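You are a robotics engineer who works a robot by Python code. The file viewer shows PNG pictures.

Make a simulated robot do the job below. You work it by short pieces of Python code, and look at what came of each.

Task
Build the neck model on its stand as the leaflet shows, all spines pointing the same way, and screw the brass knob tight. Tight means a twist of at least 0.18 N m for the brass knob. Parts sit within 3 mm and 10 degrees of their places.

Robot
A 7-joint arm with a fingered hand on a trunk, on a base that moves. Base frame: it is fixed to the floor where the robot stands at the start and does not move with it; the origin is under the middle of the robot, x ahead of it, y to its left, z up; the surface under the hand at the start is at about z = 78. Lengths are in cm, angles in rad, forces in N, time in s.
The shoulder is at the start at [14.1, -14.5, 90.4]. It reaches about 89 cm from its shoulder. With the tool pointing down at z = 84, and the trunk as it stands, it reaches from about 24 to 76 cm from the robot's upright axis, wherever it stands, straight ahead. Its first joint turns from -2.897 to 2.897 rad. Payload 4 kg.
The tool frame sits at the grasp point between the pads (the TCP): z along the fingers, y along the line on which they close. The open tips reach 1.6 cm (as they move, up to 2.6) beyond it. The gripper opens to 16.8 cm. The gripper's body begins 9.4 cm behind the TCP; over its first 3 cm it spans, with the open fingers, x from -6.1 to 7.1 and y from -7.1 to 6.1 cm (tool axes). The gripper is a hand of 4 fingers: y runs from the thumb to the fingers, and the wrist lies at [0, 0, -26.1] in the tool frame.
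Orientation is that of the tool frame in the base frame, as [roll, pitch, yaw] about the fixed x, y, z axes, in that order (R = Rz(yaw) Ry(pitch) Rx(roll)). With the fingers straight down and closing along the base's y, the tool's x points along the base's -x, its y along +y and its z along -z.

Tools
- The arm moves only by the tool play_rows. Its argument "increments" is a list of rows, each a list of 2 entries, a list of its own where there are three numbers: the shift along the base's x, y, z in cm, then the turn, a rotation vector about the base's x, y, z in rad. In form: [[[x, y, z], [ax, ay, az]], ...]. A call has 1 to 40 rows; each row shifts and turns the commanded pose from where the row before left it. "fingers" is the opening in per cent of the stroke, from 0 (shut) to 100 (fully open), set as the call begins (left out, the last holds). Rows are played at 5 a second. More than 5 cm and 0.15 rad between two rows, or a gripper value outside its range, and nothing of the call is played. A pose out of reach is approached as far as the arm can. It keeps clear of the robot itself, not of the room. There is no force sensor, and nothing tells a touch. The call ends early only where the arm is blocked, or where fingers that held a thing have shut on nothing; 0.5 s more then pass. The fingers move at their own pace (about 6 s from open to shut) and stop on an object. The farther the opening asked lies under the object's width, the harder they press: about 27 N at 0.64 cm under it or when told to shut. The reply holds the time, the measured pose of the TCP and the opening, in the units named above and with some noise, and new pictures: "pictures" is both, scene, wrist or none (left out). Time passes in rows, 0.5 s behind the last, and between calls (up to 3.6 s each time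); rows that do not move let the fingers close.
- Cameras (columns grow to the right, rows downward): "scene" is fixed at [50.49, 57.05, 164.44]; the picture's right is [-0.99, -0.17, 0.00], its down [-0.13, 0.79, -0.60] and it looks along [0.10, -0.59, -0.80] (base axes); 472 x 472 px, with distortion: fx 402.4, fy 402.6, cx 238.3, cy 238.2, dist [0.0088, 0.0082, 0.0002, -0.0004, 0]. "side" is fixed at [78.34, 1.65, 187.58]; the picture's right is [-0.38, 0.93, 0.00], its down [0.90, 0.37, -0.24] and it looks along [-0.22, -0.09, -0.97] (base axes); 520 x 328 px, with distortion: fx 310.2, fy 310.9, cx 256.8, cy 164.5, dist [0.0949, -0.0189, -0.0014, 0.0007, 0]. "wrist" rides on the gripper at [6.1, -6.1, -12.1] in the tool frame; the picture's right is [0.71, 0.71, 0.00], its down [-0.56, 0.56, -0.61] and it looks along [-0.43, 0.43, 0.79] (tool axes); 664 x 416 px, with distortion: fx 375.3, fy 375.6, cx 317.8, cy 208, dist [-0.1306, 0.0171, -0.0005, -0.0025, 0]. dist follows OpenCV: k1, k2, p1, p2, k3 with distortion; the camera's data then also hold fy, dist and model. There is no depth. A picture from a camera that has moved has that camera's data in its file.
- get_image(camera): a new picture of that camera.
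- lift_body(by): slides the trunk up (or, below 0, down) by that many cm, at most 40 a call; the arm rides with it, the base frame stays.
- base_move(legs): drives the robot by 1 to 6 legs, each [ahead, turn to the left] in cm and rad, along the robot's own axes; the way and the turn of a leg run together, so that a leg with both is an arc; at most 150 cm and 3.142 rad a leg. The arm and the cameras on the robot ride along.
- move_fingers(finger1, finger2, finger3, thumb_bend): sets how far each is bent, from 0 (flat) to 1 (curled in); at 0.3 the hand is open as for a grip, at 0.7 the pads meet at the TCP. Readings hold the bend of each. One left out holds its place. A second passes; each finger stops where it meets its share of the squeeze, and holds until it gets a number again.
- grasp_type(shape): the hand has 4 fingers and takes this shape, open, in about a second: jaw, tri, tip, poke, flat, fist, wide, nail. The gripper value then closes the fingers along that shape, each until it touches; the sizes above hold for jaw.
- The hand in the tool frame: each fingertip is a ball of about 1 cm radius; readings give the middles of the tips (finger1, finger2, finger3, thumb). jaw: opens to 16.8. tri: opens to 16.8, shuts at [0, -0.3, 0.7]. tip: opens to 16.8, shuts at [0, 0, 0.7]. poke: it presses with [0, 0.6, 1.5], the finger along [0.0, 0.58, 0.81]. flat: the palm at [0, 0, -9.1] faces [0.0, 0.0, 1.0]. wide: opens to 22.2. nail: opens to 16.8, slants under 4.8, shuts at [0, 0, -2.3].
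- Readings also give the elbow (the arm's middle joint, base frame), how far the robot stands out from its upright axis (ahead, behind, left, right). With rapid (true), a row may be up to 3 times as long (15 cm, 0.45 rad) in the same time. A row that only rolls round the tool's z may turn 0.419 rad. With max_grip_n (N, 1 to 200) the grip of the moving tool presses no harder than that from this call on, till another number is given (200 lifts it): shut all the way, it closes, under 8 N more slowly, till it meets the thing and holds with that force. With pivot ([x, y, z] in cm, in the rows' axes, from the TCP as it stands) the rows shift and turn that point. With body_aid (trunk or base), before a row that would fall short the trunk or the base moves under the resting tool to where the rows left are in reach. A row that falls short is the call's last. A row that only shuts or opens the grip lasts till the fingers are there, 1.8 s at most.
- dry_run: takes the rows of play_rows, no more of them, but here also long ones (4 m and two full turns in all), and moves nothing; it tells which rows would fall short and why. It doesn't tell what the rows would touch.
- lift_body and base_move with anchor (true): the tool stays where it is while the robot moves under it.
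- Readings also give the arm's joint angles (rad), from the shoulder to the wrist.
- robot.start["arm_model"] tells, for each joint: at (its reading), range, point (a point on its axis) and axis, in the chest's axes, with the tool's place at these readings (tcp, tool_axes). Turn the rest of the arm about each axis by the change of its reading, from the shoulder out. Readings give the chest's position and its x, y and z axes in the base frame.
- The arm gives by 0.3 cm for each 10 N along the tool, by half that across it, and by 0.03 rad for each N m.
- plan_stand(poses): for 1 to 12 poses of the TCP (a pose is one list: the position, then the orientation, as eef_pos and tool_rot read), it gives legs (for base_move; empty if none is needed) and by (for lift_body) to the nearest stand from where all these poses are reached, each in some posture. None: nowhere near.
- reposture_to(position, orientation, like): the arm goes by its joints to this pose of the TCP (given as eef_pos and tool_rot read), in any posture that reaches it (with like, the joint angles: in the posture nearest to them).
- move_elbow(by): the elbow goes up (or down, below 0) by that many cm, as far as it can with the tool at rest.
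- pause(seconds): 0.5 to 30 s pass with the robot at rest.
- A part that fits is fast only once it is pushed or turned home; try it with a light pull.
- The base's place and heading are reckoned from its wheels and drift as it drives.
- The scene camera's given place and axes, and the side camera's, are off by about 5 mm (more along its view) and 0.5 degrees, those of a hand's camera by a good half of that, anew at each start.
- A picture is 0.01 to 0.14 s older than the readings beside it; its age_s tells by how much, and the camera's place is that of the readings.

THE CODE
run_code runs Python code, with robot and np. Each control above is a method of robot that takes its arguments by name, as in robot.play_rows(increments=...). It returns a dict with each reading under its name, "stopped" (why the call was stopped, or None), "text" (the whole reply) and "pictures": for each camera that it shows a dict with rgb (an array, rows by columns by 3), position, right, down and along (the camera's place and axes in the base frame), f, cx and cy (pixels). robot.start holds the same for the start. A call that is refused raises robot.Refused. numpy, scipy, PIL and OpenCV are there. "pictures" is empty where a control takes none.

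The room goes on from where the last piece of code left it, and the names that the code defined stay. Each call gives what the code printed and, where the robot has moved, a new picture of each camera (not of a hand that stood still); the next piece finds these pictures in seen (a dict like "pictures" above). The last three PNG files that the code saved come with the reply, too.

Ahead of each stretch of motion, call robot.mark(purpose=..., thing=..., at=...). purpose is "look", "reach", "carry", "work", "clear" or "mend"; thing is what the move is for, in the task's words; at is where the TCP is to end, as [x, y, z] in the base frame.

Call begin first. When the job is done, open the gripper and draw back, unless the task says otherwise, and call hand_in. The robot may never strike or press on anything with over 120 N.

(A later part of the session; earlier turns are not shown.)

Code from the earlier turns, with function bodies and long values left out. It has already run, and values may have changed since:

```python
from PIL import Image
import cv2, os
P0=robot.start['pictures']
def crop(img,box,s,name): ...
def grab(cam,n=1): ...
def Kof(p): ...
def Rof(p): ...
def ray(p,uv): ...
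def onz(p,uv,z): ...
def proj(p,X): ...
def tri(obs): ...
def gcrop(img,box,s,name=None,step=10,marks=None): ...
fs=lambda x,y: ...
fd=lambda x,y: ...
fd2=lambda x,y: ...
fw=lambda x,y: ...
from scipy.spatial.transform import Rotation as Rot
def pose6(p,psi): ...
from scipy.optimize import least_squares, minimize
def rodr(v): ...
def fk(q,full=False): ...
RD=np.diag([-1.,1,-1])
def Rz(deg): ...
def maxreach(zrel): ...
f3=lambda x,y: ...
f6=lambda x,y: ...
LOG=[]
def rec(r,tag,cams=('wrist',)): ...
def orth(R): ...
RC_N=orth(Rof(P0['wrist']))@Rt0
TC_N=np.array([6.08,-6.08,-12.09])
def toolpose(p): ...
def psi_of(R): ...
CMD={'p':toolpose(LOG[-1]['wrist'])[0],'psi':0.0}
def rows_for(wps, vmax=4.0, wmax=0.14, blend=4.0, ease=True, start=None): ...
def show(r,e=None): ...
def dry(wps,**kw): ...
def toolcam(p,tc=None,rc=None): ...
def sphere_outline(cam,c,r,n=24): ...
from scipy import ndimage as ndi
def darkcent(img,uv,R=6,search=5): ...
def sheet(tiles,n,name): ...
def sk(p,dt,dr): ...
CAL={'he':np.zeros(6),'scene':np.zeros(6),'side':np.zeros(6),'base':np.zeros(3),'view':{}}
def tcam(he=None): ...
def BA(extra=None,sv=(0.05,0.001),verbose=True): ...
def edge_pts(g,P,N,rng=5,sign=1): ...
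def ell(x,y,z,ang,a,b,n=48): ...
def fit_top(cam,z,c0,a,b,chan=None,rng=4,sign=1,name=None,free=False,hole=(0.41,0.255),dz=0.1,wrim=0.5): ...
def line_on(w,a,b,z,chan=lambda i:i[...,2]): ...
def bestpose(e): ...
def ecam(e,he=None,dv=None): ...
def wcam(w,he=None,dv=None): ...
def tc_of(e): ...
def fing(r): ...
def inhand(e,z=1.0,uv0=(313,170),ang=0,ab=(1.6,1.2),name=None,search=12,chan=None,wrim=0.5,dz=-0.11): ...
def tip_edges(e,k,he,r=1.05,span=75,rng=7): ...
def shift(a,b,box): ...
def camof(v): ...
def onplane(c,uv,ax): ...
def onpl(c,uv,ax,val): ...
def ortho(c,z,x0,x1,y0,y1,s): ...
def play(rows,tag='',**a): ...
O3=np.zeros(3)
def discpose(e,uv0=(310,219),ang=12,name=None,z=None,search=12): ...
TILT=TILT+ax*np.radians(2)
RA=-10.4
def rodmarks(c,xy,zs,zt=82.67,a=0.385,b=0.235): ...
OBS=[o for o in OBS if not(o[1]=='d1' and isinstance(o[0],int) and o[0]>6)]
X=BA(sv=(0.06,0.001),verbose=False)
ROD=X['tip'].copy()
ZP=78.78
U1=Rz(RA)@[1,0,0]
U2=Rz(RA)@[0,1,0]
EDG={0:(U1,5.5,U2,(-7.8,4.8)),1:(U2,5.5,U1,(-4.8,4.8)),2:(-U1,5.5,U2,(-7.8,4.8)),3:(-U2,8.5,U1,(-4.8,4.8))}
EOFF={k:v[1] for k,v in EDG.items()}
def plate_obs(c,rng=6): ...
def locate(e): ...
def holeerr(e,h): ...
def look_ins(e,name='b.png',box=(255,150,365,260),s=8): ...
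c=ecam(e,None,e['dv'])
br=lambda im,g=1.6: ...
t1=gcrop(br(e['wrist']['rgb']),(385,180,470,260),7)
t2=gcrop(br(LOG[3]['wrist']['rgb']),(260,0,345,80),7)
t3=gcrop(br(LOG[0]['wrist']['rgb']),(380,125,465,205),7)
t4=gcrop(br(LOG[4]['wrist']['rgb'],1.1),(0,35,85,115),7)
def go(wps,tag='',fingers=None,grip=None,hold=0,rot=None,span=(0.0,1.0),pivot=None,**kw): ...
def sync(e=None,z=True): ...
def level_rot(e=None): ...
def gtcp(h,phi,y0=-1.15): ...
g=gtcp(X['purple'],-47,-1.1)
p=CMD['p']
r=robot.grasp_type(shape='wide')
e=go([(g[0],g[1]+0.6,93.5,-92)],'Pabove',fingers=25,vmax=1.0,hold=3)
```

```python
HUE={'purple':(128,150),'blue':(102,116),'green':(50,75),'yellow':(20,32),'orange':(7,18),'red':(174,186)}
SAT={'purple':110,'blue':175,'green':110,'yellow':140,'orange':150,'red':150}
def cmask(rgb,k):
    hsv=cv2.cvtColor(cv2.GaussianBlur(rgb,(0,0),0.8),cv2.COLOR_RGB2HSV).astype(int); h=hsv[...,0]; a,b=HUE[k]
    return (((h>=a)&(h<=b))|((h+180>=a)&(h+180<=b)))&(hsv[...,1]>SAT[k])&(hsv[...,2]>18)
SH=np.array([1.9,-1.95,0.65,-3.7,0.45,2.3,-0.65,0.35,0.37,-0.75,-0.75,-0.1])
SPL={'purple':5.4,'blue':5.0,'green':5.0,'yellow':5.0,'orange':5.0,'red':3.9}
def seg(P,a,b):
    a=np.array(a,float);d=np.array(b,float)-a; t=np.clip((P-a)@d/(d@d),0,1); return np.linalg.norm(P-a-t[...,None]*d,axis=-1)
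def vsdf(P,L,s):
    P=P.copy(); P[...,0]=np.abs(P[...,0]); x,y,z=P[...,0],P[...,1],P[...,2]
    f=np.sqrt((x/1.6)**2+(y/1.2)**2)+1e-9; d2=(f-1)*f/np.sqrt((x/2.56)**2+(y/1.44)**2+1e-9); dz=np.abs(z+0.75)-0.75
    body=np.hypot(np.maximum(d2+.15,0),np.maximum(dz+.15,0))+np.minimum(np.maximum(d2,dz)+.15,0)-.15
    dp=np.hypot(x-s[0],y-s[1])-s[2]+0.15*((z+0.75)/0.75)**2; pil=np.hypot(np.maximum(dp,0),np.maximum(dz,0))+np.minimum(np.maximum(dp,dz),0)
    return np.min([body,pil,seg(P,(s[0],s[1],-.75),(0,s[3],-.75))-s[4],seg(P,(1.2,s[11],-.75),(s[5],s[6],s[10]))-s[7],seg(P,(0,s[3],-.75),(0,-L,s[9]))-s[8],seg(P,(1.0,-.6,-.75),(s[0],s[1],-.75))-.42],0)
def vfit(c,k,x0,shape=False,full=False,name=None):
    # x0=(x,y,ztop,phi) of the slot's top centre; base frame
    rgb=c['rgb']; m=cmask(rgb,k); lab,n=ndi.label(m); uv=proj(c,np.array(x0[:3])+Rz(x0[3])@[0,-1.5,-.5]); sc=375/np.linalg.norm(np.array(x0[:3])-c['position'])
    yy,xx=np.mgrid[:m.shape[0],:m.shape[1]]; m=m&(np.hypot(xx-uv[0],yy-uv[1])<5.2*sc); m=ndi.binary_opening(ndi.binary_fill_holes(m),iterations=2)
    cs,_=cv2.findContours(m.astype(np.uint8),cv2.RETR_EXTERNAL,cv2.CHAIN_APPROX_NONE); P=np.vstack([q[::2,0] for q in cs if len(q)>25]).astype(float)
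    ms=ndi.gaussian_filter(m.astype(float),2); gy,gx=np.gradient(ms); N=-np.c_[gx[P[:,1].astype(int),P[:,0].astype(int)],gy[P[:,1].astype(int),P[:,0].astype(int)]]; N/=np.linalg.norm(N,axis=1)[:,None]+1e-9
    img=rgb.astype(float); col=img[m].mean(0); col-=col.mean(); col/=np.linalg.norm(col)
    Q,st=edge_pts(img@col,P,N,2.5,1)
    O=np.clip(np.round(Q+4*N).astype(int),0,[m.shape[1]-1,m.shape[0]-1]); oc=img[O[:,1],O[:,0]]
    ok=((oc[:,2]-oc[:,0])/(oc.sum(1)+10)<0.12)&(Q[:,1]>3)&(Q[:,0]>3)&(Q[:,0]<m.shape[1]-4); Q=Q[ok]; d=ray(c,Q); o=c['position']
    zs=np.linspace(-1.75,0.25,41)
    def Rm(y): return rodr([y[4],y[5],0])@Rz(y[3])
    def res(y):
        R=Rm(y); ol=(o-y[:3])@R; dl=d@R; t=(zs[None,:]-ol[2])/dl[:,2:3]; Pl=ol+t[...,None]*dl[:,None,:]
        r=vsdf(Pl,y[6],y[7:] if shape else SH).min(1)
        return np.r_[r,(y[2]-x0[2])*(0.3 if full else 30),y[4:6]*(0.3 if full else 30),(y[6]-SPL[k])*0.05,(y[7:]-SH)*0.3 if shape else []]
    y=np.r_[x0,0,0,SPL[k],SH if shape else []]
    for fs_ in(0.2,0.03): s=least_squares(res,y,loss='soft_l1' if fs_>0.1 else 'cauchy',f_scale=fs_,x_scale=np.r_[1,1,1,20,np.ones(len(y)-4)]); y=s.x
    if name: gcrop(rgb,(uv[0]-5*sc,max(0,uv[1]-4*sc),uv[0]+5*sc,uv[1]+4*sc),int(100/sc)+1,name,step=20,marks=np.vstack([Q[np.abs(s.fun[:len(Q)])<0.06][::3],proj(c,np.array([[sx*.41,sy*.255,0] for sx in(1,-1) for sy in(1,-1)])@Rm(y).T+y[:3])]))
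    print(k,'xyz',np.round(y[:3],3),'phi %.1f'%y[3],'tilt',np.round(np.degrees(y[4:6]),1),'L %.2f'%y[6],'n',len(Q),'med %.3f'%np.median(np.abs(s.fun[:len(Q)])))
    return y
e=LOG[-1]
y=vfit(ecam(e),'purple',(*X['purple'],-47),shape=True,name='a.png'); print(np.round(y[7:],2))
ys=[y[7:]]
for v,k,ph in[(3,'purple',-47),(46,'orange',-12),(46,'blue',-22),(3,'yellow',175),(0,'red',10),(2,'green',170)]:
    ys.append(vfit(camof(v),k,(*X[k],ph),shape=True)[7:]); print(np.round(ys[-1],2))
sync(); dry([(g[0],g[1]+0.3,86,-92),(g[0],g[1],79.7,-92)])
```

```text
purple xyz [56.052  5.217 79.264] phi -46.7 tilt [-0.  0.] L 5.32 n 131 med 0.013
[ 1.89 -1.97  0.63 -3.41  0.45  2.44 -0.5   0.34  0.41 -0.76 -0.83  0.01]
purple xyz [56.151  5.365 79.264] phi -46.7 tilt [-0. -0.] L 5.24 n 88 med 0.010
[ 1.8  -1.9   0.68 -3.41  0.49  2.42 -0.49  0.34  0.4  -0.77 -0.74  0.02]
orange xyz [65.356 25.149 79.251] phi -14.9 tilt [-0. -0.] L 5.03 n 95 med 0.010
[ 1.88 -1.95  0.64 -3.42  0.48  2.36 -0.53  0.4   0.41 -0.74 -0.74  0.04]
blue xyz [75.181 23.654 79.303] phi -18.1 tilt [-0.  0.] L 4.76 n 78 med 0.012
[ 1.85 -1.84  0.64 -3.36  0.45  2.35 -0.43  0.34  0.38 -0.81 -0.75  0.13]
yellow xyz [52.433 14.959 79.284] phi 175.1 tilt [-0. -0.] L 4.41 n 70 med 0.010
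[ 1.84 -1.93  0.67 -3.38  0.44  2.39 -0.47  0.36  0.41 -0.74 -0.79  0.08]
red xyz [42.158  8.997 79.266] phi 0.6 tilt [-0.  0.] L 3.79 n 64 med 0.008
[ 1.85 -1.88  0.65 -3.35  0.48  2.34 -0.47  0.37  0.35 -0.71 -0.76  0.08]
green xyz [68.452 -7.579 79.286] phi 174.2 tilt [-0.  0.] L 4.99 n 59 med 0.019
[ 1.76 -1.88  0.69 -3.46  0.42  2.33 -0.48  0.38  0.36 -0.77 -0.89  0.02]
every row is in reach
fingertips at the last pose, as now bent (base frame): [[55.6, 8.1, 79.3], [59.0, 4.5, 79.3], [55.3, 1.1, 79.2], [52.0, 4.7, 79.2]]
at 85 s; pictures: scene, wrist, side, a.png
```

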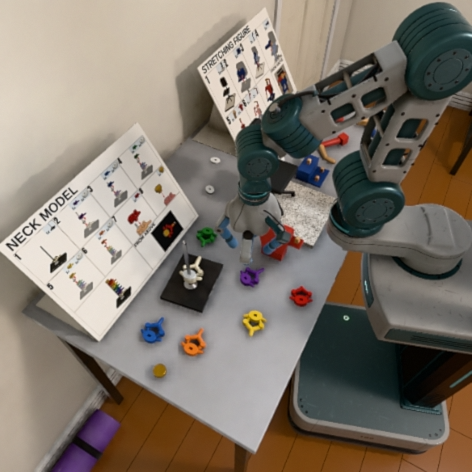

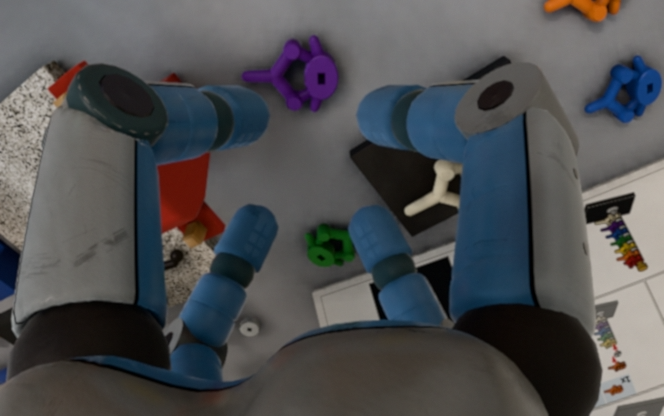

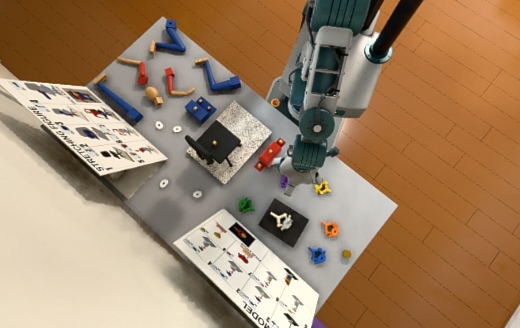

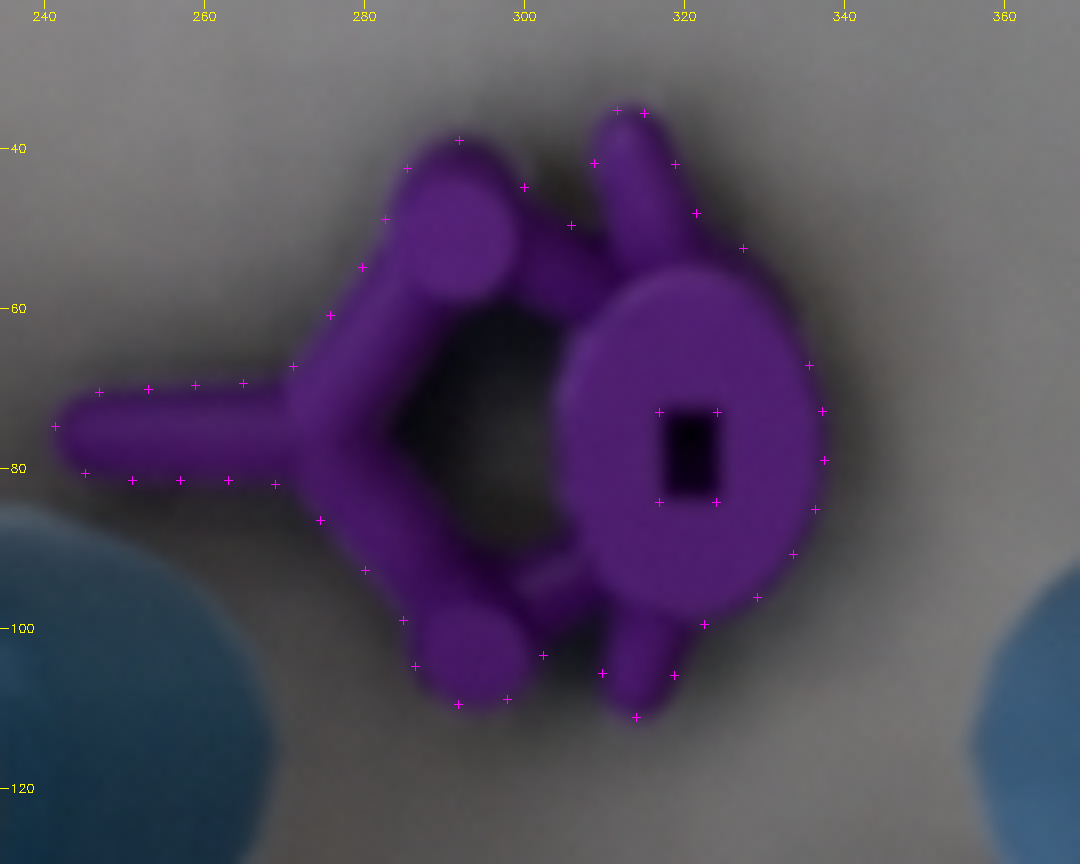

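```python
SH=np.array([1.87,-1.94,0.64,-3.41,0.46,2.39,-0.49,0.355,0.40,-0.76,-0.77,0.04]); SPL={'purple':5.3,'blue':4.8,'green':4.7,'yellow':4.45,'orange':5.0,'red':3.75}
PHI={'purple':-46.7,'blue':-18.1,'green':174.2,'yellow':175.1,'orange':-14.9,'red':0.6}
TIPC=(RC_N@rodr(CAL['he'][3:]).T)@(np.array([0,0,0.3])-TC_N-np.array([-0.115,0.38,0.115]))
import inspect
def BA(sv=(0.06,0.001),verbose=False):
    names=sorted({o[1] for o in OBS}); views=sorted({o[0] for o in OBS if isinstance(o[0],int)})
    def getc(v): return LOG[v]['wrist'] if isinstance(v,int) else P0[v]
    Xi=[tri([(getc(o[0]),o[2]) for o in OBS if o[1]==n])[0] for n in names]
    x0=np.r_[CAL['he'],np.zeros(15+6*len(views)),np.ravel(Xi)]
    grp={v:[o for o in OBS if o[0]==v] for v in views+['scene','side']}
    def unpack(x): return x[:6],x[6:12],x[12:18],x[18:21],dict(zip(views,x[21:21+6*len(views)].reshape(-1,6))),dict(zip(names,x[21+6*len(views):].reshape(-1,3)))
    def res(x,ret=False):
        he,sc,sd,b,V,X=unpack(x); out=[];det=[]
        for v,os_ in grp.items():
            if v=='scene': c=sk(P0[v],sc[:3],sc[3:])
            elif v=='side': c=sk(P0[v],sd[:3],sd[3:])
            else:
                dv=V[v].copy()
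                if v<2: dv[:2]+=b[:2]; dv[5]+=b[2]
                c=ecam(LOG[v],he,dv)
            d=proj(c,[X[o[1]] for o in os_]).reshape(-1,2)-np.array([o[2] for o in os_])
            out.append((d/np.array([o[3] for o in os_])[:,None]).ravel()); det+=[(v,o[1],np.round(dd,2)) for o,dd in zip(os_,d)]
        if ret: return det
        out+=[((RC_N@rodr(he[3:]).T)@(np.array([0,0,0.3])-TC_N-he[:3])-TIPC)/[.04,.05,.08],he/[.3,.3,.3,.005,.005,.005],sc/([.6]*3+[.009]*3),sd/([.6]*3+[.009]*3),b/[.3,.3,.005]]+[V[v]/([sv[0]]*3+[sv[1]]*3) for v in views]
        ds=[X[k][2] for k in ['d1','d2','d3','d4','d5']]+[X[k][2]-0.7 for k in PHI]; out.append((np.array(ds)-np.mean(ds))/0.03)
        out.append((X['tip'][:2]-X['t1'][:2])/0.02)
        return np.concatenate(out)
    s=least_squares(res,x0,loss='soft_l1',f_scale=2,x_scale='jac')
    he,sc,sd,b,V,X=unpack(s.x); CAL.update(he=he,scene=sc,side=sd,base=b,view=V,X=X)
    SG=unpack(np.sqrt(np.diag(np.linalg.inv(s.jac.T@s.jac))))
    print('he',np.round(he,4),'+-',np.round(SG[0],4))
    if verbose:
        for n in names: print(n,np.round(X[n],2),np.round(SG[5][n],2))
        for v in views: print(v,np.round(V[v],4))
    det=res(s.x,True); print('rms',np.sqrt(np.mean([d[2]**2 for d in det])),[d for d in det if np.abs(d[2]).max()>0.7])
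    return X
def addobs(iv,ks):
    c=ecam(LOG[iv])
    for k in ks:
        sc=375/((X[k]-c['position'])@c['along']); m=darkcent(c['rgb'],proj(c,X[k]),R=max(3,int(sc*0.7)),search=max(3,int(sc*0.35)))
        print(k,m,proj(c,X[k]))
        if m is not None: OBS.append((iv,k,m,0.3))
addobs(len(LOG)-1,['purple','green','blue','d2'])
X=BA(verbose=True)
```

```text
purple [320.87017167  78.20198498] [323.60881026  78.27143513]
green [320.63379278 257.35218631] [322.21736388 257.85569097]
blue None [652.08860104  88.93902471]
d2 [249.0388144  329.16337333] [250.07408718 328.96651844]
he [-0.068   0.3693  0.0766 -0.002   0.0006 -0.0029] +- [0.0449 0.0437 0.0682 0.0012 0.0014 0.0017]
blue [75.14 23.74 79.29] [0.07 0.07 0.1 ]
d1 [51.36 35.81 78.58] [0.05 0.06 0.1 ]
d2 [ 71.06 -23.49  78.59] [0.1  0.11 0.1 ]
d3 [ 71.83 -36.06  78.59] [0.14 0.16 0.1 ]
d4 [ 51.83 -40.36  78.58] [0.14 0.17 0.1 ]
d5 [ 52.89 -47.11  78.59] [0.15 0.19 0.1 ]
green [68.35 -7.66 79.28] [0.07 0.06 0.1 ]
orange [65.28 25.13 79.28] [0.06 0.05 0.1 ]
purple [56.09  5.36 79.29] [0.05 0.04 0.1 ]
red [42.08  9.03 79.29] [0.05 0.06 0.1 ]
t1 [69.1   9.02 82.63] [0.06 0.05 0.13]
tip [69.1   9.02 96.46] [0.06 0.05 0.1 ]
yellow [52.35 14.91 79.29] [0.05 0.05 0.1 ]
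0 [ 0.0014 -0.022  -0.0685 -0.0003  0.0002 -0.    ]
1 [-0.0061  0.024   0.0422  0.0005 -0.0002 -0.    ]
2 [-0.008   0.0271  0.016   0.0002  0.0002  0.0004]
3 [-0.0097 -0.0258 -0.0296 -0.0004  0.0002 -0.0001]
4 [-0.0277 -0.0117  0.0133 -0.0001 -0.      0.0001]
5 [ 0.018   0.0356  0.0238  0.     -0.      0.    ]
6 [-0.02   -0.0262 -0.0208 -0.      0.      0.    ]
8 [ 0.0224 -0.0153 -0.0196 -0.0002 -0.0004 -0.0001]
46 [-0.0147 -0.0129  0.0114 -0.     -0.0001  0.    ]
54 [ 0.0487  0.0302  0.0247  0.     -0.0003 -0.0001]
rms 0.13601470508735444 [('scene', 't1', array([0.07, 0.71]))]
at 85 s; pictures: none, as the robot has not moved
```

```python
ROD=X['tip'].copy(); ZV=79.29; ZD=78.59
sync(); g=gtcp(X['purple'],-46.7,-1.1)
e=go([(g[0],g[1]+0.35,88,-91.7),(g[0],g[1]+0.1,82.3,-91.7)],'Pnear',vmax=2.5); fing(e['r'])
y=vfit(ecam(e),'purple',(*X['purple'],-46.7),name='a.png')
```

```text
t=86.5 eef=[55.21  4.72 82.29] w=5.51 q=[ 0.26 -0.65  0.27  2.54  0.    0.33  0.43]
  cam-tcp=[55.25  4.69 82.15] psi=-92.03 tilt=[0.2  0.15] cmd=[55.29  4.71 82.3 ] -91.7 trunk=[-58.3, 0.7]
t=86.5 wide w 5.51 [0.57, 0.57, 0.57, 0.57] [[3.78, -0.04, 0.6], [-0.06, 3.67, 0.59], [-3.7, 0.02, 0.64], [0.09, -3.77, 0.69]] z 82.29 None
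purple xyz [55.98   5.349 79.292] phi -46.8 tilt [-1.9 -0. ] L 5.27 n 162 med 0.016
at 87 s; pictures: scene, wrist, side, a.png
```

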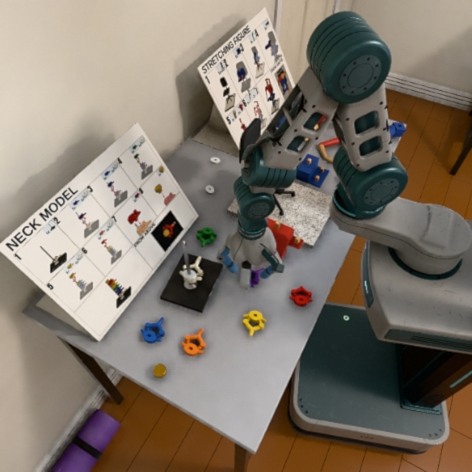

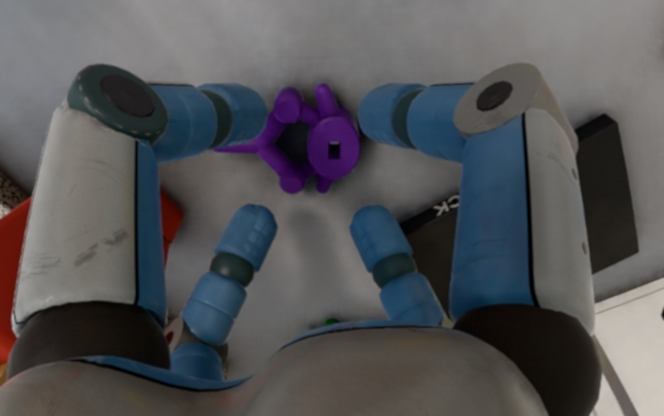

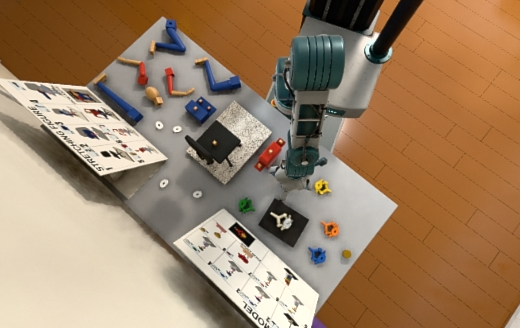

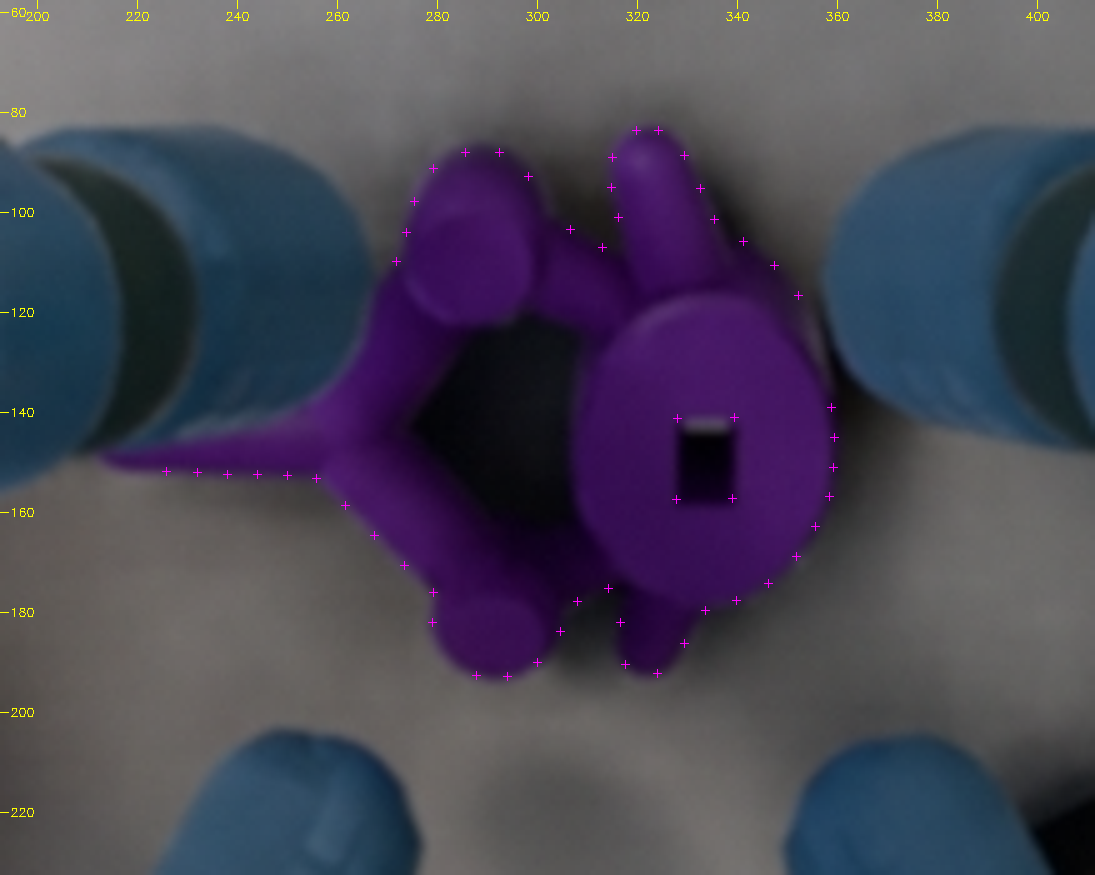

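```python
src=inspect.getsource(vfit) if False else None
_vfit_old=vfit
def vfit(c,k,x0,free=(),name=None,quiet=False):
    rgb=c['rgb']; m=cmask(rgb,k); uv=proj(c,np.array(x0[:3])+Rz(x0[3])@[0,-1.5,-.5]); sc=375/np.linalg.norm(np.array(x0[:3])-c['position'])
    yy,xx=np.mgrid[:m.shape[0],:m.shape[1]]; m=m&(np.hypot(xx-uv[0],yy-uv[1])<5.2*sc); m=ndi.binary_opening(ndi.binary_fill_holes(m),iterations=2)
    cs,_=cv2.findContours(m.astype(np.uint8),cv2.RETR_EXTERNAL,cv2.CHAIN_APPROX_NONE); P=np.vstack([q[::2,0] for q in cs if len(q)>25]).astype(float)
    ms=ndi.gaussian_filter(m.astype(float),2); gy,gx=np.gradient(ms); N=-np.c_[gx[P[:,1].astype(int),P[:,0].astype(int)],gy[P[:,1].astype(int),P[:,0].astype(int)]]; N/=np.linalg.norm(N,axis=1)[:,None]+1e-9
    img=rgb.astype(float); col=img[m].mean(0); col-=col.mean(); col/=np.linalg.norm(col)
    Q,st=edge_pts(img@col,P,N,2.5,1)
    O=np.clip(np.round(Q+4*N).astype(int),0,[m.shape[1]-1,m.shape[0]-1]); oc=img[O[:,1],O[:,0]]
    ok=((oc[:,2]-oc[:,0])/(oc.sum(1)+10)<0.12)&(Q[:,1]>3)&(Q[:,0]>3)&(Q[:,0]<m.shape[1]-4); Q=Q[ok]; d=ray(c,Q); o=c['position']
    zs=np.linspace(-1.75,0.25,41); idx=[0,1,3]+list(free); y0=np.r_[x0,0,0][:6].astype(float)
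    def full(x): y=y0.copy(); y[idx]=x; return y
    def Rm(y): return rodr([y[4],y[5],0])@Rz(y[3])
    def res(x):
        y=full(x); R=Rm(y); ol=(o-y[:3])@R; dl=d@R; t=(zs[None,:]-ol[2])/dl[:,2:3]
        return vsdf(ol+t[...,None]*dl[:,None,:],SPL[k],SH).min(1)
    x=y0[idx]
    for fs_ in(0.2,0.03): s=least_squares(res,x,loss='soft_l1' if fs_>0.1 else 'cauchy',f_scale=fs_,x_scale=np.array([1,1,1,20,.3,.3])[idx]); x=s.x
    y=full(x)
    if name: gcrop(rgb,(uv[0]-5*sc,max(0,uv[1]-4*sc),uv[0]+5*sc,uv[1]+4*sc),int(80/sc)+1,name,step=20,marks=np.vstack([Q[np.abs(s.fun)<0.06][::3],proj(c,np.array([[sx*.41,sy*.255,0] for sx in(1,-1) for sy in(1,-1)])@Rm(y).T+y[:3])]))
    if not quiet: print(k,'xyz',np.round(y[:3],3),'phi %.1f'%y[3],'tilt',np.round(np.degrees(y[4:6]),1),'n',len(Q),'med %.3f'%np.median(np.abs(s.fun)))
    return y
def slotfit(c,P,ang,hole=(0.41,0.255)):
    g=c['rgb'].astype(float).max(2); y=np.r_[P[:2],ang,hole]; z=P[2]
    for it in range(4):
        H=[];HN=[];ID=[]
        for nx,ny in[(1,0),(-1,0),(0,1),(0,-1)]:
            for s_ in (np.linspace(-.5,.5,5) if nx else np.linspace(-.6,.6,9)):
                p=Rz(y[2])@[nx*hole[0]+abs(ny)*s_*hole[0],ny*hole[1]+abs(nx)*s_*hole[1],0]+[y[0],y[1],z]
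                pp=proj(c,[p,p+Rz(y[2])@[nx*.01,ny*.01,0]]); d=pp[1]-pp[0]; H.append(pp[0]);HN.append(d/np.linalg.norm(d));ID.append((nx,ny))
        HQ,hs=edge_pts(g,np.array(H),np.array(HN),3 if it<2 else 1.5,-1); Hz=onz(c,HQ,z)[:,:2]; ID=np.array(ID)
        s=least_squares(lambda y:(((Hz-y[:2])@Rz(y[2])[:2,:2])*ID).sum(1)-np.abs(ID)@y[3:5],y,loss='soft_l1',f_scale=0.01); y=s.x
    return np.r_[y[:2],z],y[2],y[3:5]
def vtool(e,y):
    p,R=bestpose(e); c=ecam(e); P,a,hs=slotfit(c,y[:3],y[3])
    print('  in tool',np.round(R.T@(y[:3]-p),3),'slot',np.round(R.T@(P-p),3),'ang %.1f'%a,'half',np.round(hs,3),'uv',np.round(proj(c,P),2),'phi-psi %.1f'%((y[3]-psi_of(R))%360)); return R.T@(P-p)
y=vfit(ecam(e),'purple',(*X['purple'],-46.7)); vtool(e,y)
sync(); g=gtcp(y,y[3],-1.15)
e=go([(g[0],g[1],79.6,y[3]-45)],'Pdown',vmax=1.5); fing(e['r']); y=vfit(ecam(e),'purple',y[:4]); vtool(e,y)
e=go([(*CMD['p'],CMD['psi'])],'Pgrip',fingers=0,grip=8,hold=2); fing(e['r']); y=vfit(ecam(e),'purple',y[:4],name='a.png'); h0=vtool(e,y)
e=go([(*CMD['p'][:2],81.2,CMD['psi'])],'Plift',vmax=0.6); fing(e['r']); p,R=bestpose(e); y=vfit(ecam(e),'purple',(*(p+R@h0),y[3]),name='b.png'); h1=vtool(e,y)
```

```text
purple xyz [55.999  5.31  79.291] phi -46.5 tilt [0. 0.] n 162 med 0.020
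  in tool [0.648 0.7   2.905] slot [0.629 0.751 2.906] ang -46.3 half [0.392 0.259] uv [333.72 151.13] phi-psi 45.6
t=87.6 eef=[55.28  4.52 79.69] w=5.51 q=[ 0.35 -0.78  0.4   2.49  0.    0.25  0.45]
  cam-tcp=[55.3   4.58 79.75] psi=-91.08 tilt=[ 0.12 -0.04] cmd=[55.17  4.52 79.6 ] -91.5 trunk=[-58.3, 0.7]
t=87.6 wide w 5.51 [0.57, 0.57, 0.57, 0.57] [[3.78, -0.04, 0.6], [-0.06, 3.67, 0.59], [-3.7, 0.02, 0.64], [0.09, -3.77, 0.69]] z 79.69 None
purple xyz [56.104  5.321 79.291] phi -46.5 tilt [0. 0.] n 208 med 0.025
  in tool [0.834 0.823 0.431] slot [0.83  0.851 0.431] ang -46.5 half [0.405 0.258] uv [341.34 180.25] phi-psi 44.6
t=89.2 eef=[55.27  4.54 79.65] w=4.07 q=[ 0.35 -0.78  0.4   2.49  0.    0.25  0.46]
  cam-tcp=[55.29  4.6  79.71] psi=-91.07 tilt=[ 0.16 -0.  ] cmd=[55.17  4.52 79.6 ] -91.5 trunk=[-58.3, 0.7]
t=89.2 wide w 4.07 [0.6, 0.6, 0.61, 0.61] [[3.0, 0.01, 0.65], [0.09, 2.99, 0.52], [-2.82, -0.02, 0.58], [-0.04, -2.79, 0.63]] z 79.65 None
purple xyz [56.397  5.44  79.291] phi -46.2 tilt [0. 0.] n 122 med 0.026
  in tool [0.935 1.097 0.408] slot [0.96  1.096 0.408] ang -46.5 half [0.41  0.261] uv [347.92 182.3 ] phi-psi 44.9
t=90.4 eef=[55.22  4.45 81.39] w=4.06 q=[ 0.47 -0.96  0.36  2.44  0.    0.34  0.51]
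  cam-tcp=[55.26  4.51 81.26] psi=-91.03 tilt=[0.2  0.04] cmd=[55.17  4.52 81.2 ] -91.5 trunk=[-58.3, 0.7]
t=90.4 wide w 4.06 [0.6, 0.6, 0.61, 0.61] [[3.0, 0.01, 0.65], [0.09, 2.99, 0.52], [-2.82, -0.02, 0.58], [-0.04, -2.79, 0.63]] z 81.39 None
purple xyz [56.328  5.393 80.925] phi -45.8 tilt [0. 0.] n 128 med 0.022
  in tool [0.97  1.057 0.407] slot [0.968 1.092 0.408] ang -46.6 half [0.409 0.262] uv [348.01 182.11] phi-psi 45.4
at 90 s; pictures: scene, wrist, side, a.png, b.png
```

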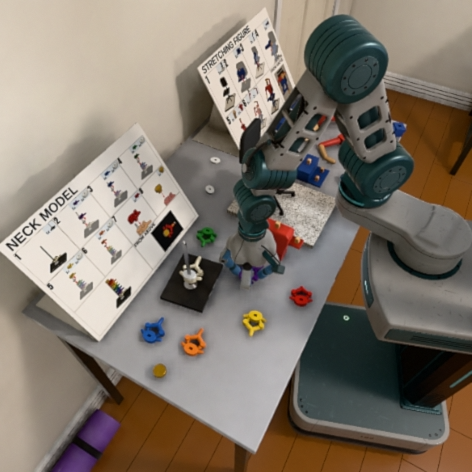

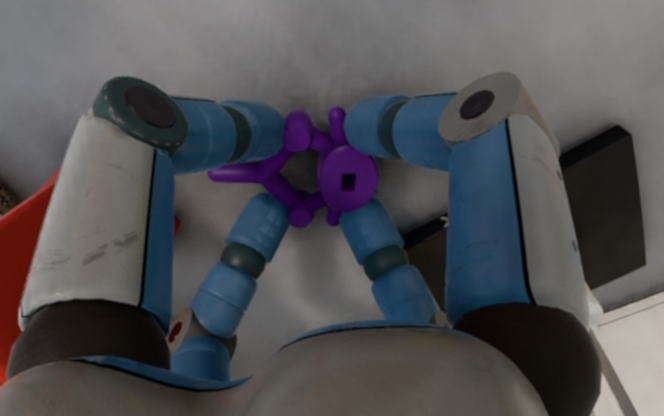

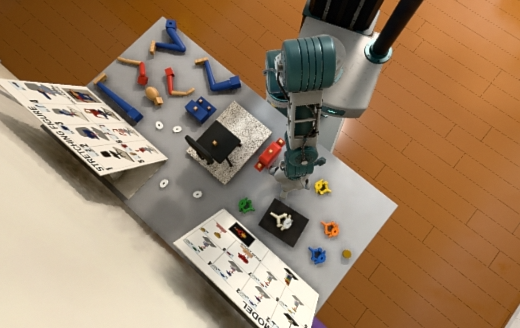

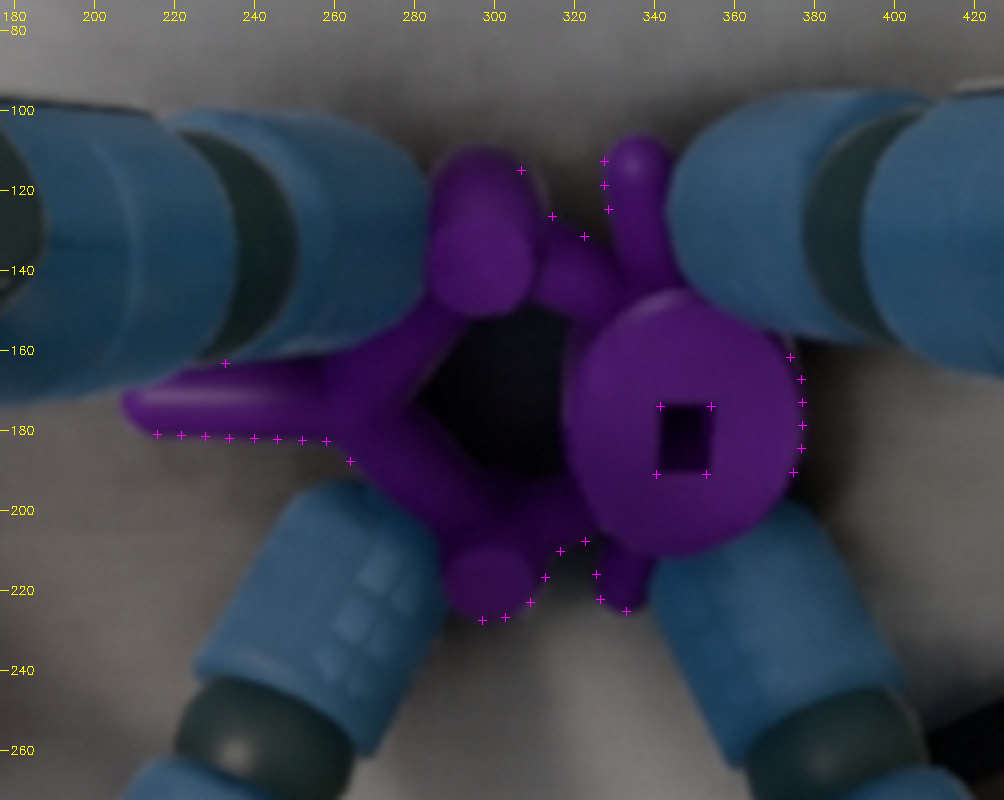

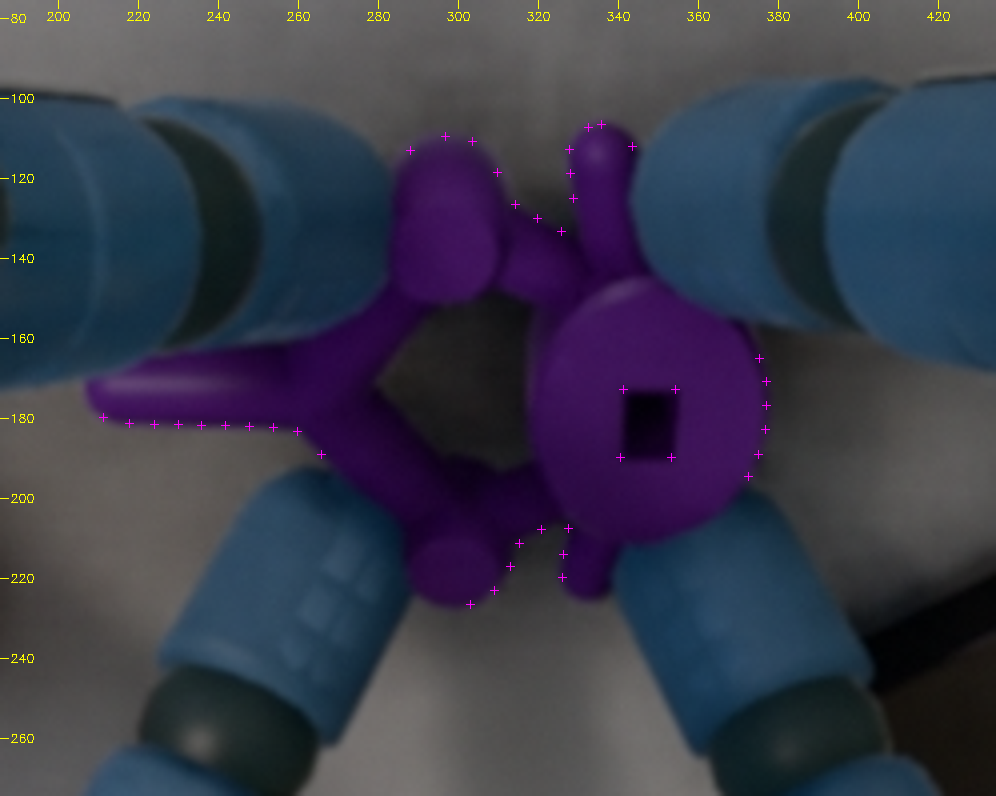

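```python
for v in(8,46):
    c=camof(v); o=plate_obs(c,6); print({k:np.round(np.median((onz(c,Q,ZP)-ROD)@EDG[k][0]),3) for k,Q in o.items()})
HOLE=h1; dphi=45.0
def tcp_for(h,psi,zhole): return np.r_[ROD[:2],zhole]-Rz(psi)@RD@h
sync(); p=CMD['p']; psi=RA-dphi; t=tcp_for(HOLE,psi,ROD[2]+3.3)
robot.mark(purpose='carry',thing='purple vertebra',at=[t[0],t[1],89.2])
e=go([(p[0]+0.3,p[1]+0.6,91,CMD['psi']),(60,6,101.5,-72),(*t,psi)],'Phover',vmax=3.0); fing(e['r'])
p,R=bestpose(e); y=vfit(ecam(e),'purple',(*(p+R@HOLE),RA)); h2=vtool(e,y)
c=ecam(e); o=plate_obs(c,7); print({k:(len(Q),np.round(np.median((onz(c,Q,ZP)-ROD)@EDG[k][0]),3)) for k,Q in o.items()})
gcrop(e['wrist']['rgb'],(260,0,400,220),5,'b.png',marks=rodmarks(c,ROD[:2],95.5,83.43))
```

```text
{0: np.float64(5.577), 1: np.float64(6.027)}
{0: np.float64(5.592), 1: np.float64(6.035)}
t=93.3 eef=[ 68.85   7.56 100.33] w=4.07 q=[ 0.45 -0.83  0.3   1.66 -0.    1.18 -0.21]
  cam-tcp=[ 68.76   7.65 100.14] psi=-55.57 tilt=[-0.25  0.02] cmd=[ 68.75   7.6  100.17] -55.4 trunk=[-58.3, 0.7]
t=93.3 wide w 4.07 [0.6, 0.6, 0.61, 0.61] [[3.0, 0.01, 0.65], [0.09, 2.99, 0.52], [-2.82, -0.02, 0.58], [-0.04, -2.79, 0.63]] z 100.33 None
purple xyz [69.103  8.946 99.796] phi -10.0 tilt [0. 0.] n 142 med 0.033
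  in tool [0.962 1.015 0.408] slot [0.953 1.095 0.407] ang -9.9 half [0.409 0.261] uv [347.77 182.38] phi-psi 45.5
{0: (7, np.float64(5.649)), 1: (23, np.float64(5.925)), 3: (24, np.float64(8.14))}
at 93 s; pictures: scene, wrist, side, b.png
```

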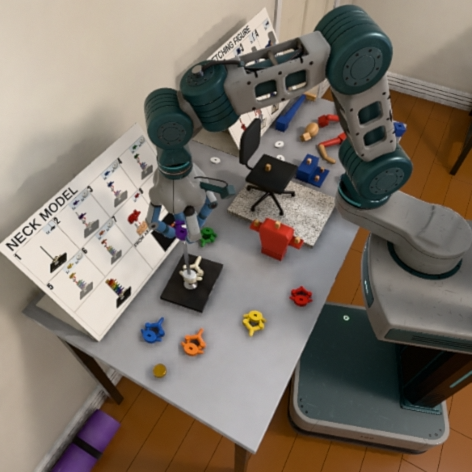

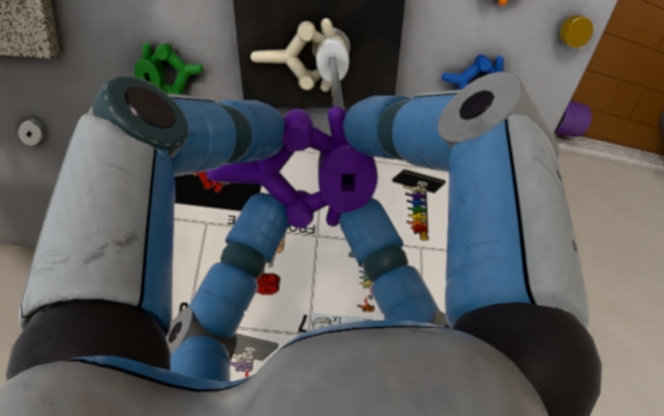

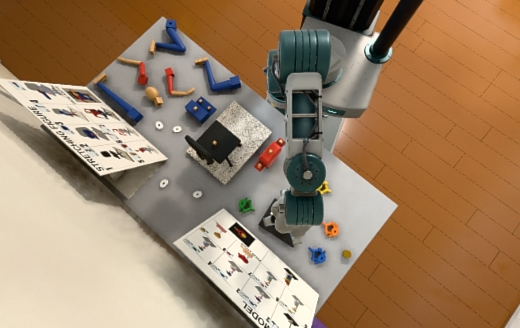

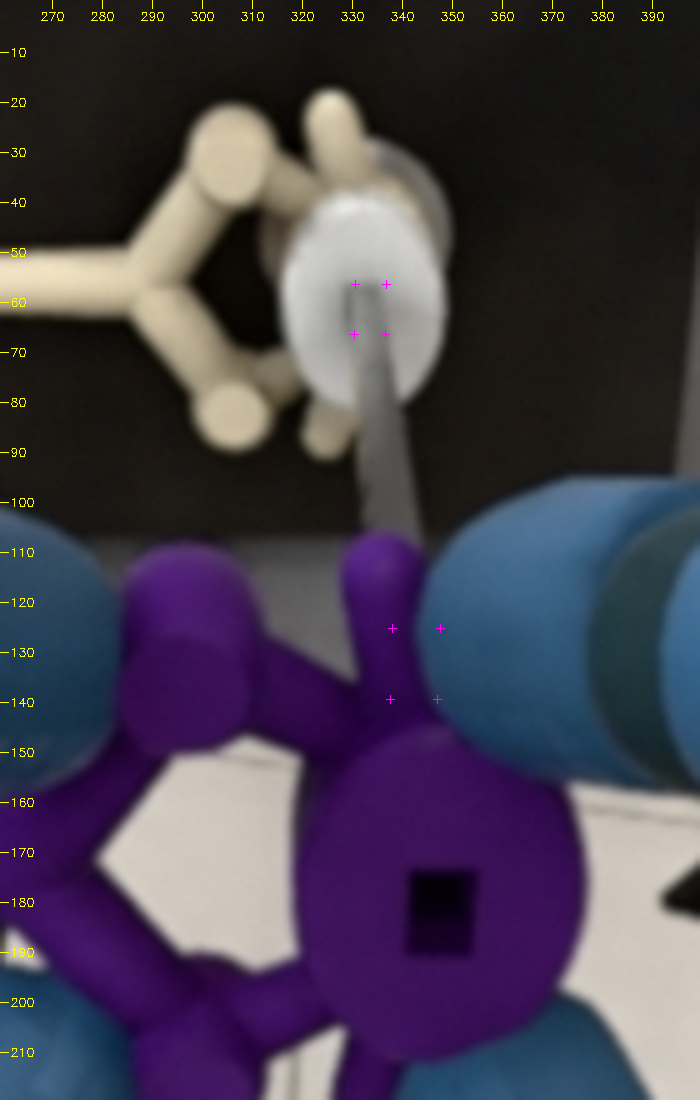

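```python
EOFF.update({0:5.585,1:6.03,2:5.5,3:8.035})
def rodoff(c,z0,z1,n=14,a=0.38,b=0.23):
    g=c['rgb'].astype(float).mean(2); out=[]
    K=[proj(c,[np.r_[ROD[:2],0]+Rz(RA)@[sx*a,sy*b,z] for z in np.linspace(80,99,20)]) for sx in(1,-1) for sy in(1,-1)]
    for z in np.linspace(z0,z1,n):
        P=np.r_[ROD[:2],z]; v=proj(c,P)[1]; us=[np.interp(v,k[:,1],k[:,0]) for k in K]
        Q,st=edge_pts(g,np.array([[min(us),v],[max(us),v]]),np.array([[-1.,0],[1,0]]),2.5,0)
        sc=np.linalg.norm(proj(c,P+0.1*c['right'])-proj(c,P))/0.1
        out.append([z,v,(Q[0,0]-min(us))/sc,(Q[1,0]-max(us))/sc,*st])
    return np.array(out)
HOLE=(h1+h2)/2
H=holeerr(e,HOLE); print(np.round(rodoff(ecam(e,None,e['dv']),88.5,92,8),3))
t=CMD['p']+np.r_[ROD[:2]-H[:2],ROD[2]+1.85-H[2]]
e=go([(*t,CMD['psi']-0.2)],'Pnear2',vmax=1.0); H=holeerr(e,HOLE); c=ecam(e,None,e['dv']); print(np.round(rodoff(c,88,90.5,6),3))
gcrop(e['wrist']['rgb'],(260,0,400,220),5,'b.png',marks=rodmarks(c,ROD[:2],95.5,83.43))
```

```text
hole [69.128  9.103 99.796] err long 0.010 short 0.087 dv [-0.04   0.115] {0: 6, 1: 23, 3: 24}
[[ 88.5    84.82   -0.049   0.072   7.662  20.102]
 [ 89.     87.495  -0.106   0.073  18.265  21.355]
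 [ 89.5    90.267  -0.016   0.065  26.224  20.35 ]
 [ 90.     93.141  -0.032   0.068  24.543  21.35 ]
 [ 90.5    96.122  -0.035   0.07   18.133  20.767]
 [ 91.     99.218   0.016   0.067  17.303  19.785]
 [ 91.5   102.433  -0.02    0.066  19.459  20.463]
 [ 92.    105.775  -0.012   0.067  14.761  18.227]]
t=94.6 eef=[68.71  7.51 98.87] w=4.06 q=[ 0.46 -0.84  0.31  1.69 -0.    1.13 -0.21]
  cam-tcp=[68.63  7.45 98.79] psi=-55.55 tilt=[-0.14  0.09] cmd=[68.73  7.52 98.68] -55.6 trunk=[-58.3, 0.7]
hole [69.042  9.015 98.398] err long -0.059 short -0.016 dv [-0.019  0.115] {0: 4, 1: 22, 3: 23}
[[ 88.     90.384   0.072   0.051   4.178  16.682]
 [ 88.5    93.265  -0.104   0.053  12.215  16.559]
 [ 89.     96.253   0.023   0.049  15.915  15.593]
 [ 89.5    99.353   0.01    0.06   18.381  16.549]
 [ 90.    102.573  -0.006   0.058  10.882  14.536]
 [ 90.5   105.92   -0.077   0.061   8.781  16.747]]
at 95 s; pictures: scene, wrist, side, b.png
```

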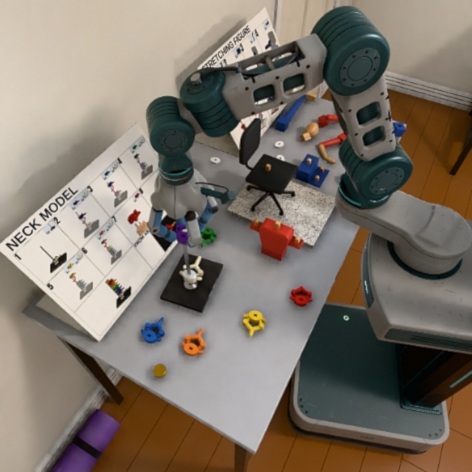

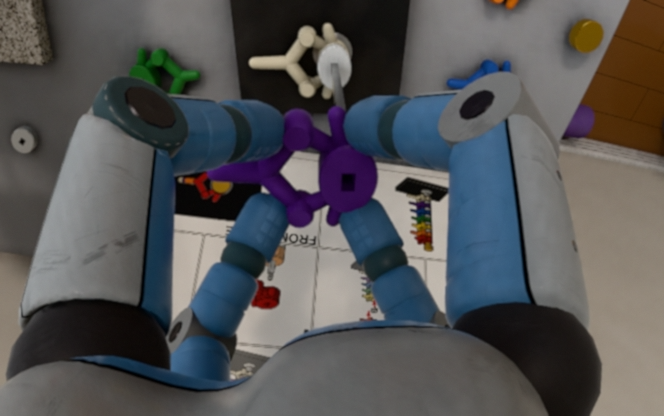

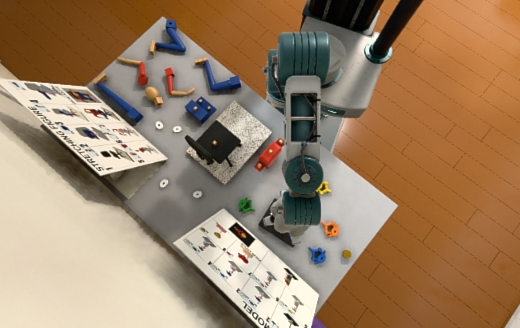

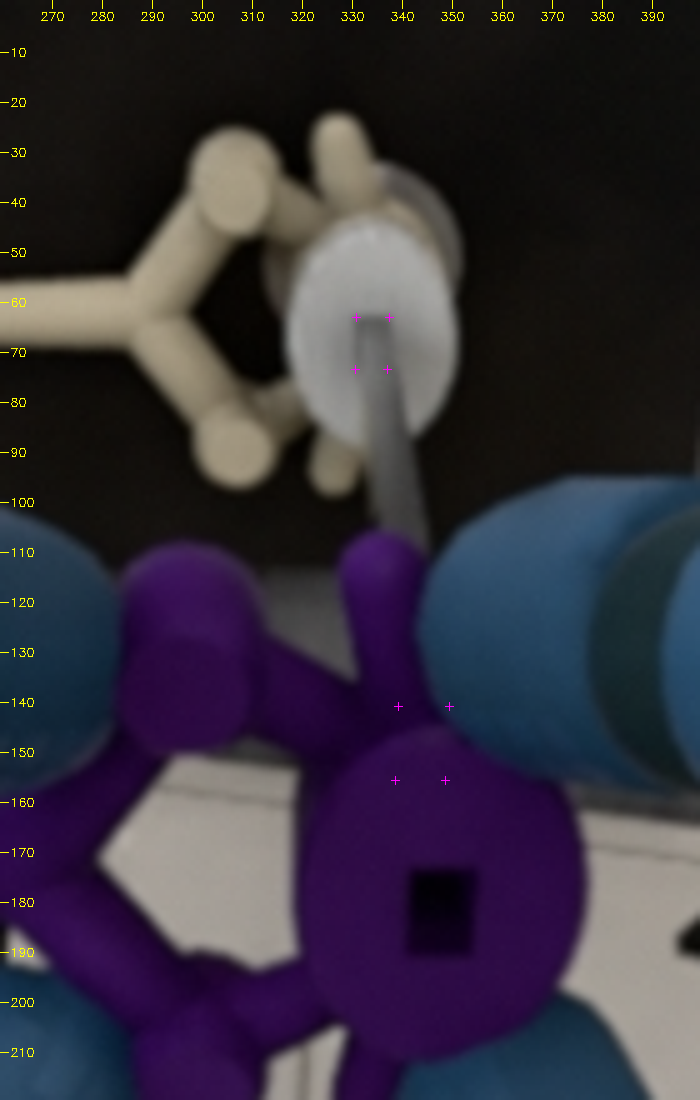

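```python
def look_ins(e,name='b.png',box=(200,90,400,240),s=5):
    c=ecam(e,None,e['dv']); gcrop(br(e['wrist']['rgb'],1.4),box,s,name,marks=proj(c,ROD))
d=0.08*U1+0.035*U2
e=play([([d[0],d[1],-0.15],O3)]+[([0,0,-0.25],O3)]*4,'Pstud'); fing(e['r']); H=holeerr(e,HOLE); look_ins(e,'a.png')
p,R=bestpose(e); y=vfit(ecam(e),'purple',(*(p+R@HOLE),RA)); h2=vtool(e,y)
```

```text
t=96.1 eef=[68.79  7.62 97.59] w=4.07 q=[ 0.46 -0.84  0.34  1.71 -0.    1.1  -0.21]
  cam-tcp=[68.75  7.65 97.49] psi=-55.57 tilt=[-0.18  0.12] cmd=[68.81  7.54 97.53] -55.6 trunk=[-58.3, 0.7]
t=96.1 wide w 4.07 [0.6, 0.6, 0.61, 0.61] [[3.0, 0.01, 0.65], [0.09, 2.99, 0.52], [-2.82, -0.02, 0.58], [-0.04, -2.79, 0.63]] z 97.59 None
hole [69.157  9.087 97.119] err long 0.041 short 0.076 dv [0.011 0.063] {1: 21, 3: 22}
purple xyz [69.062  8.997 97.119] phi -9.7 tilt [0. 0.] n 141 med 0.026
  in tool [0.986 1.009 0.408] slot [0.956 1.088 0.407] ang -10.1 half [0.413 0.261] uv [347.71 182.22] phi-psi 45.9
at 96 s; pictures: scene, wrist, side, a.png
```

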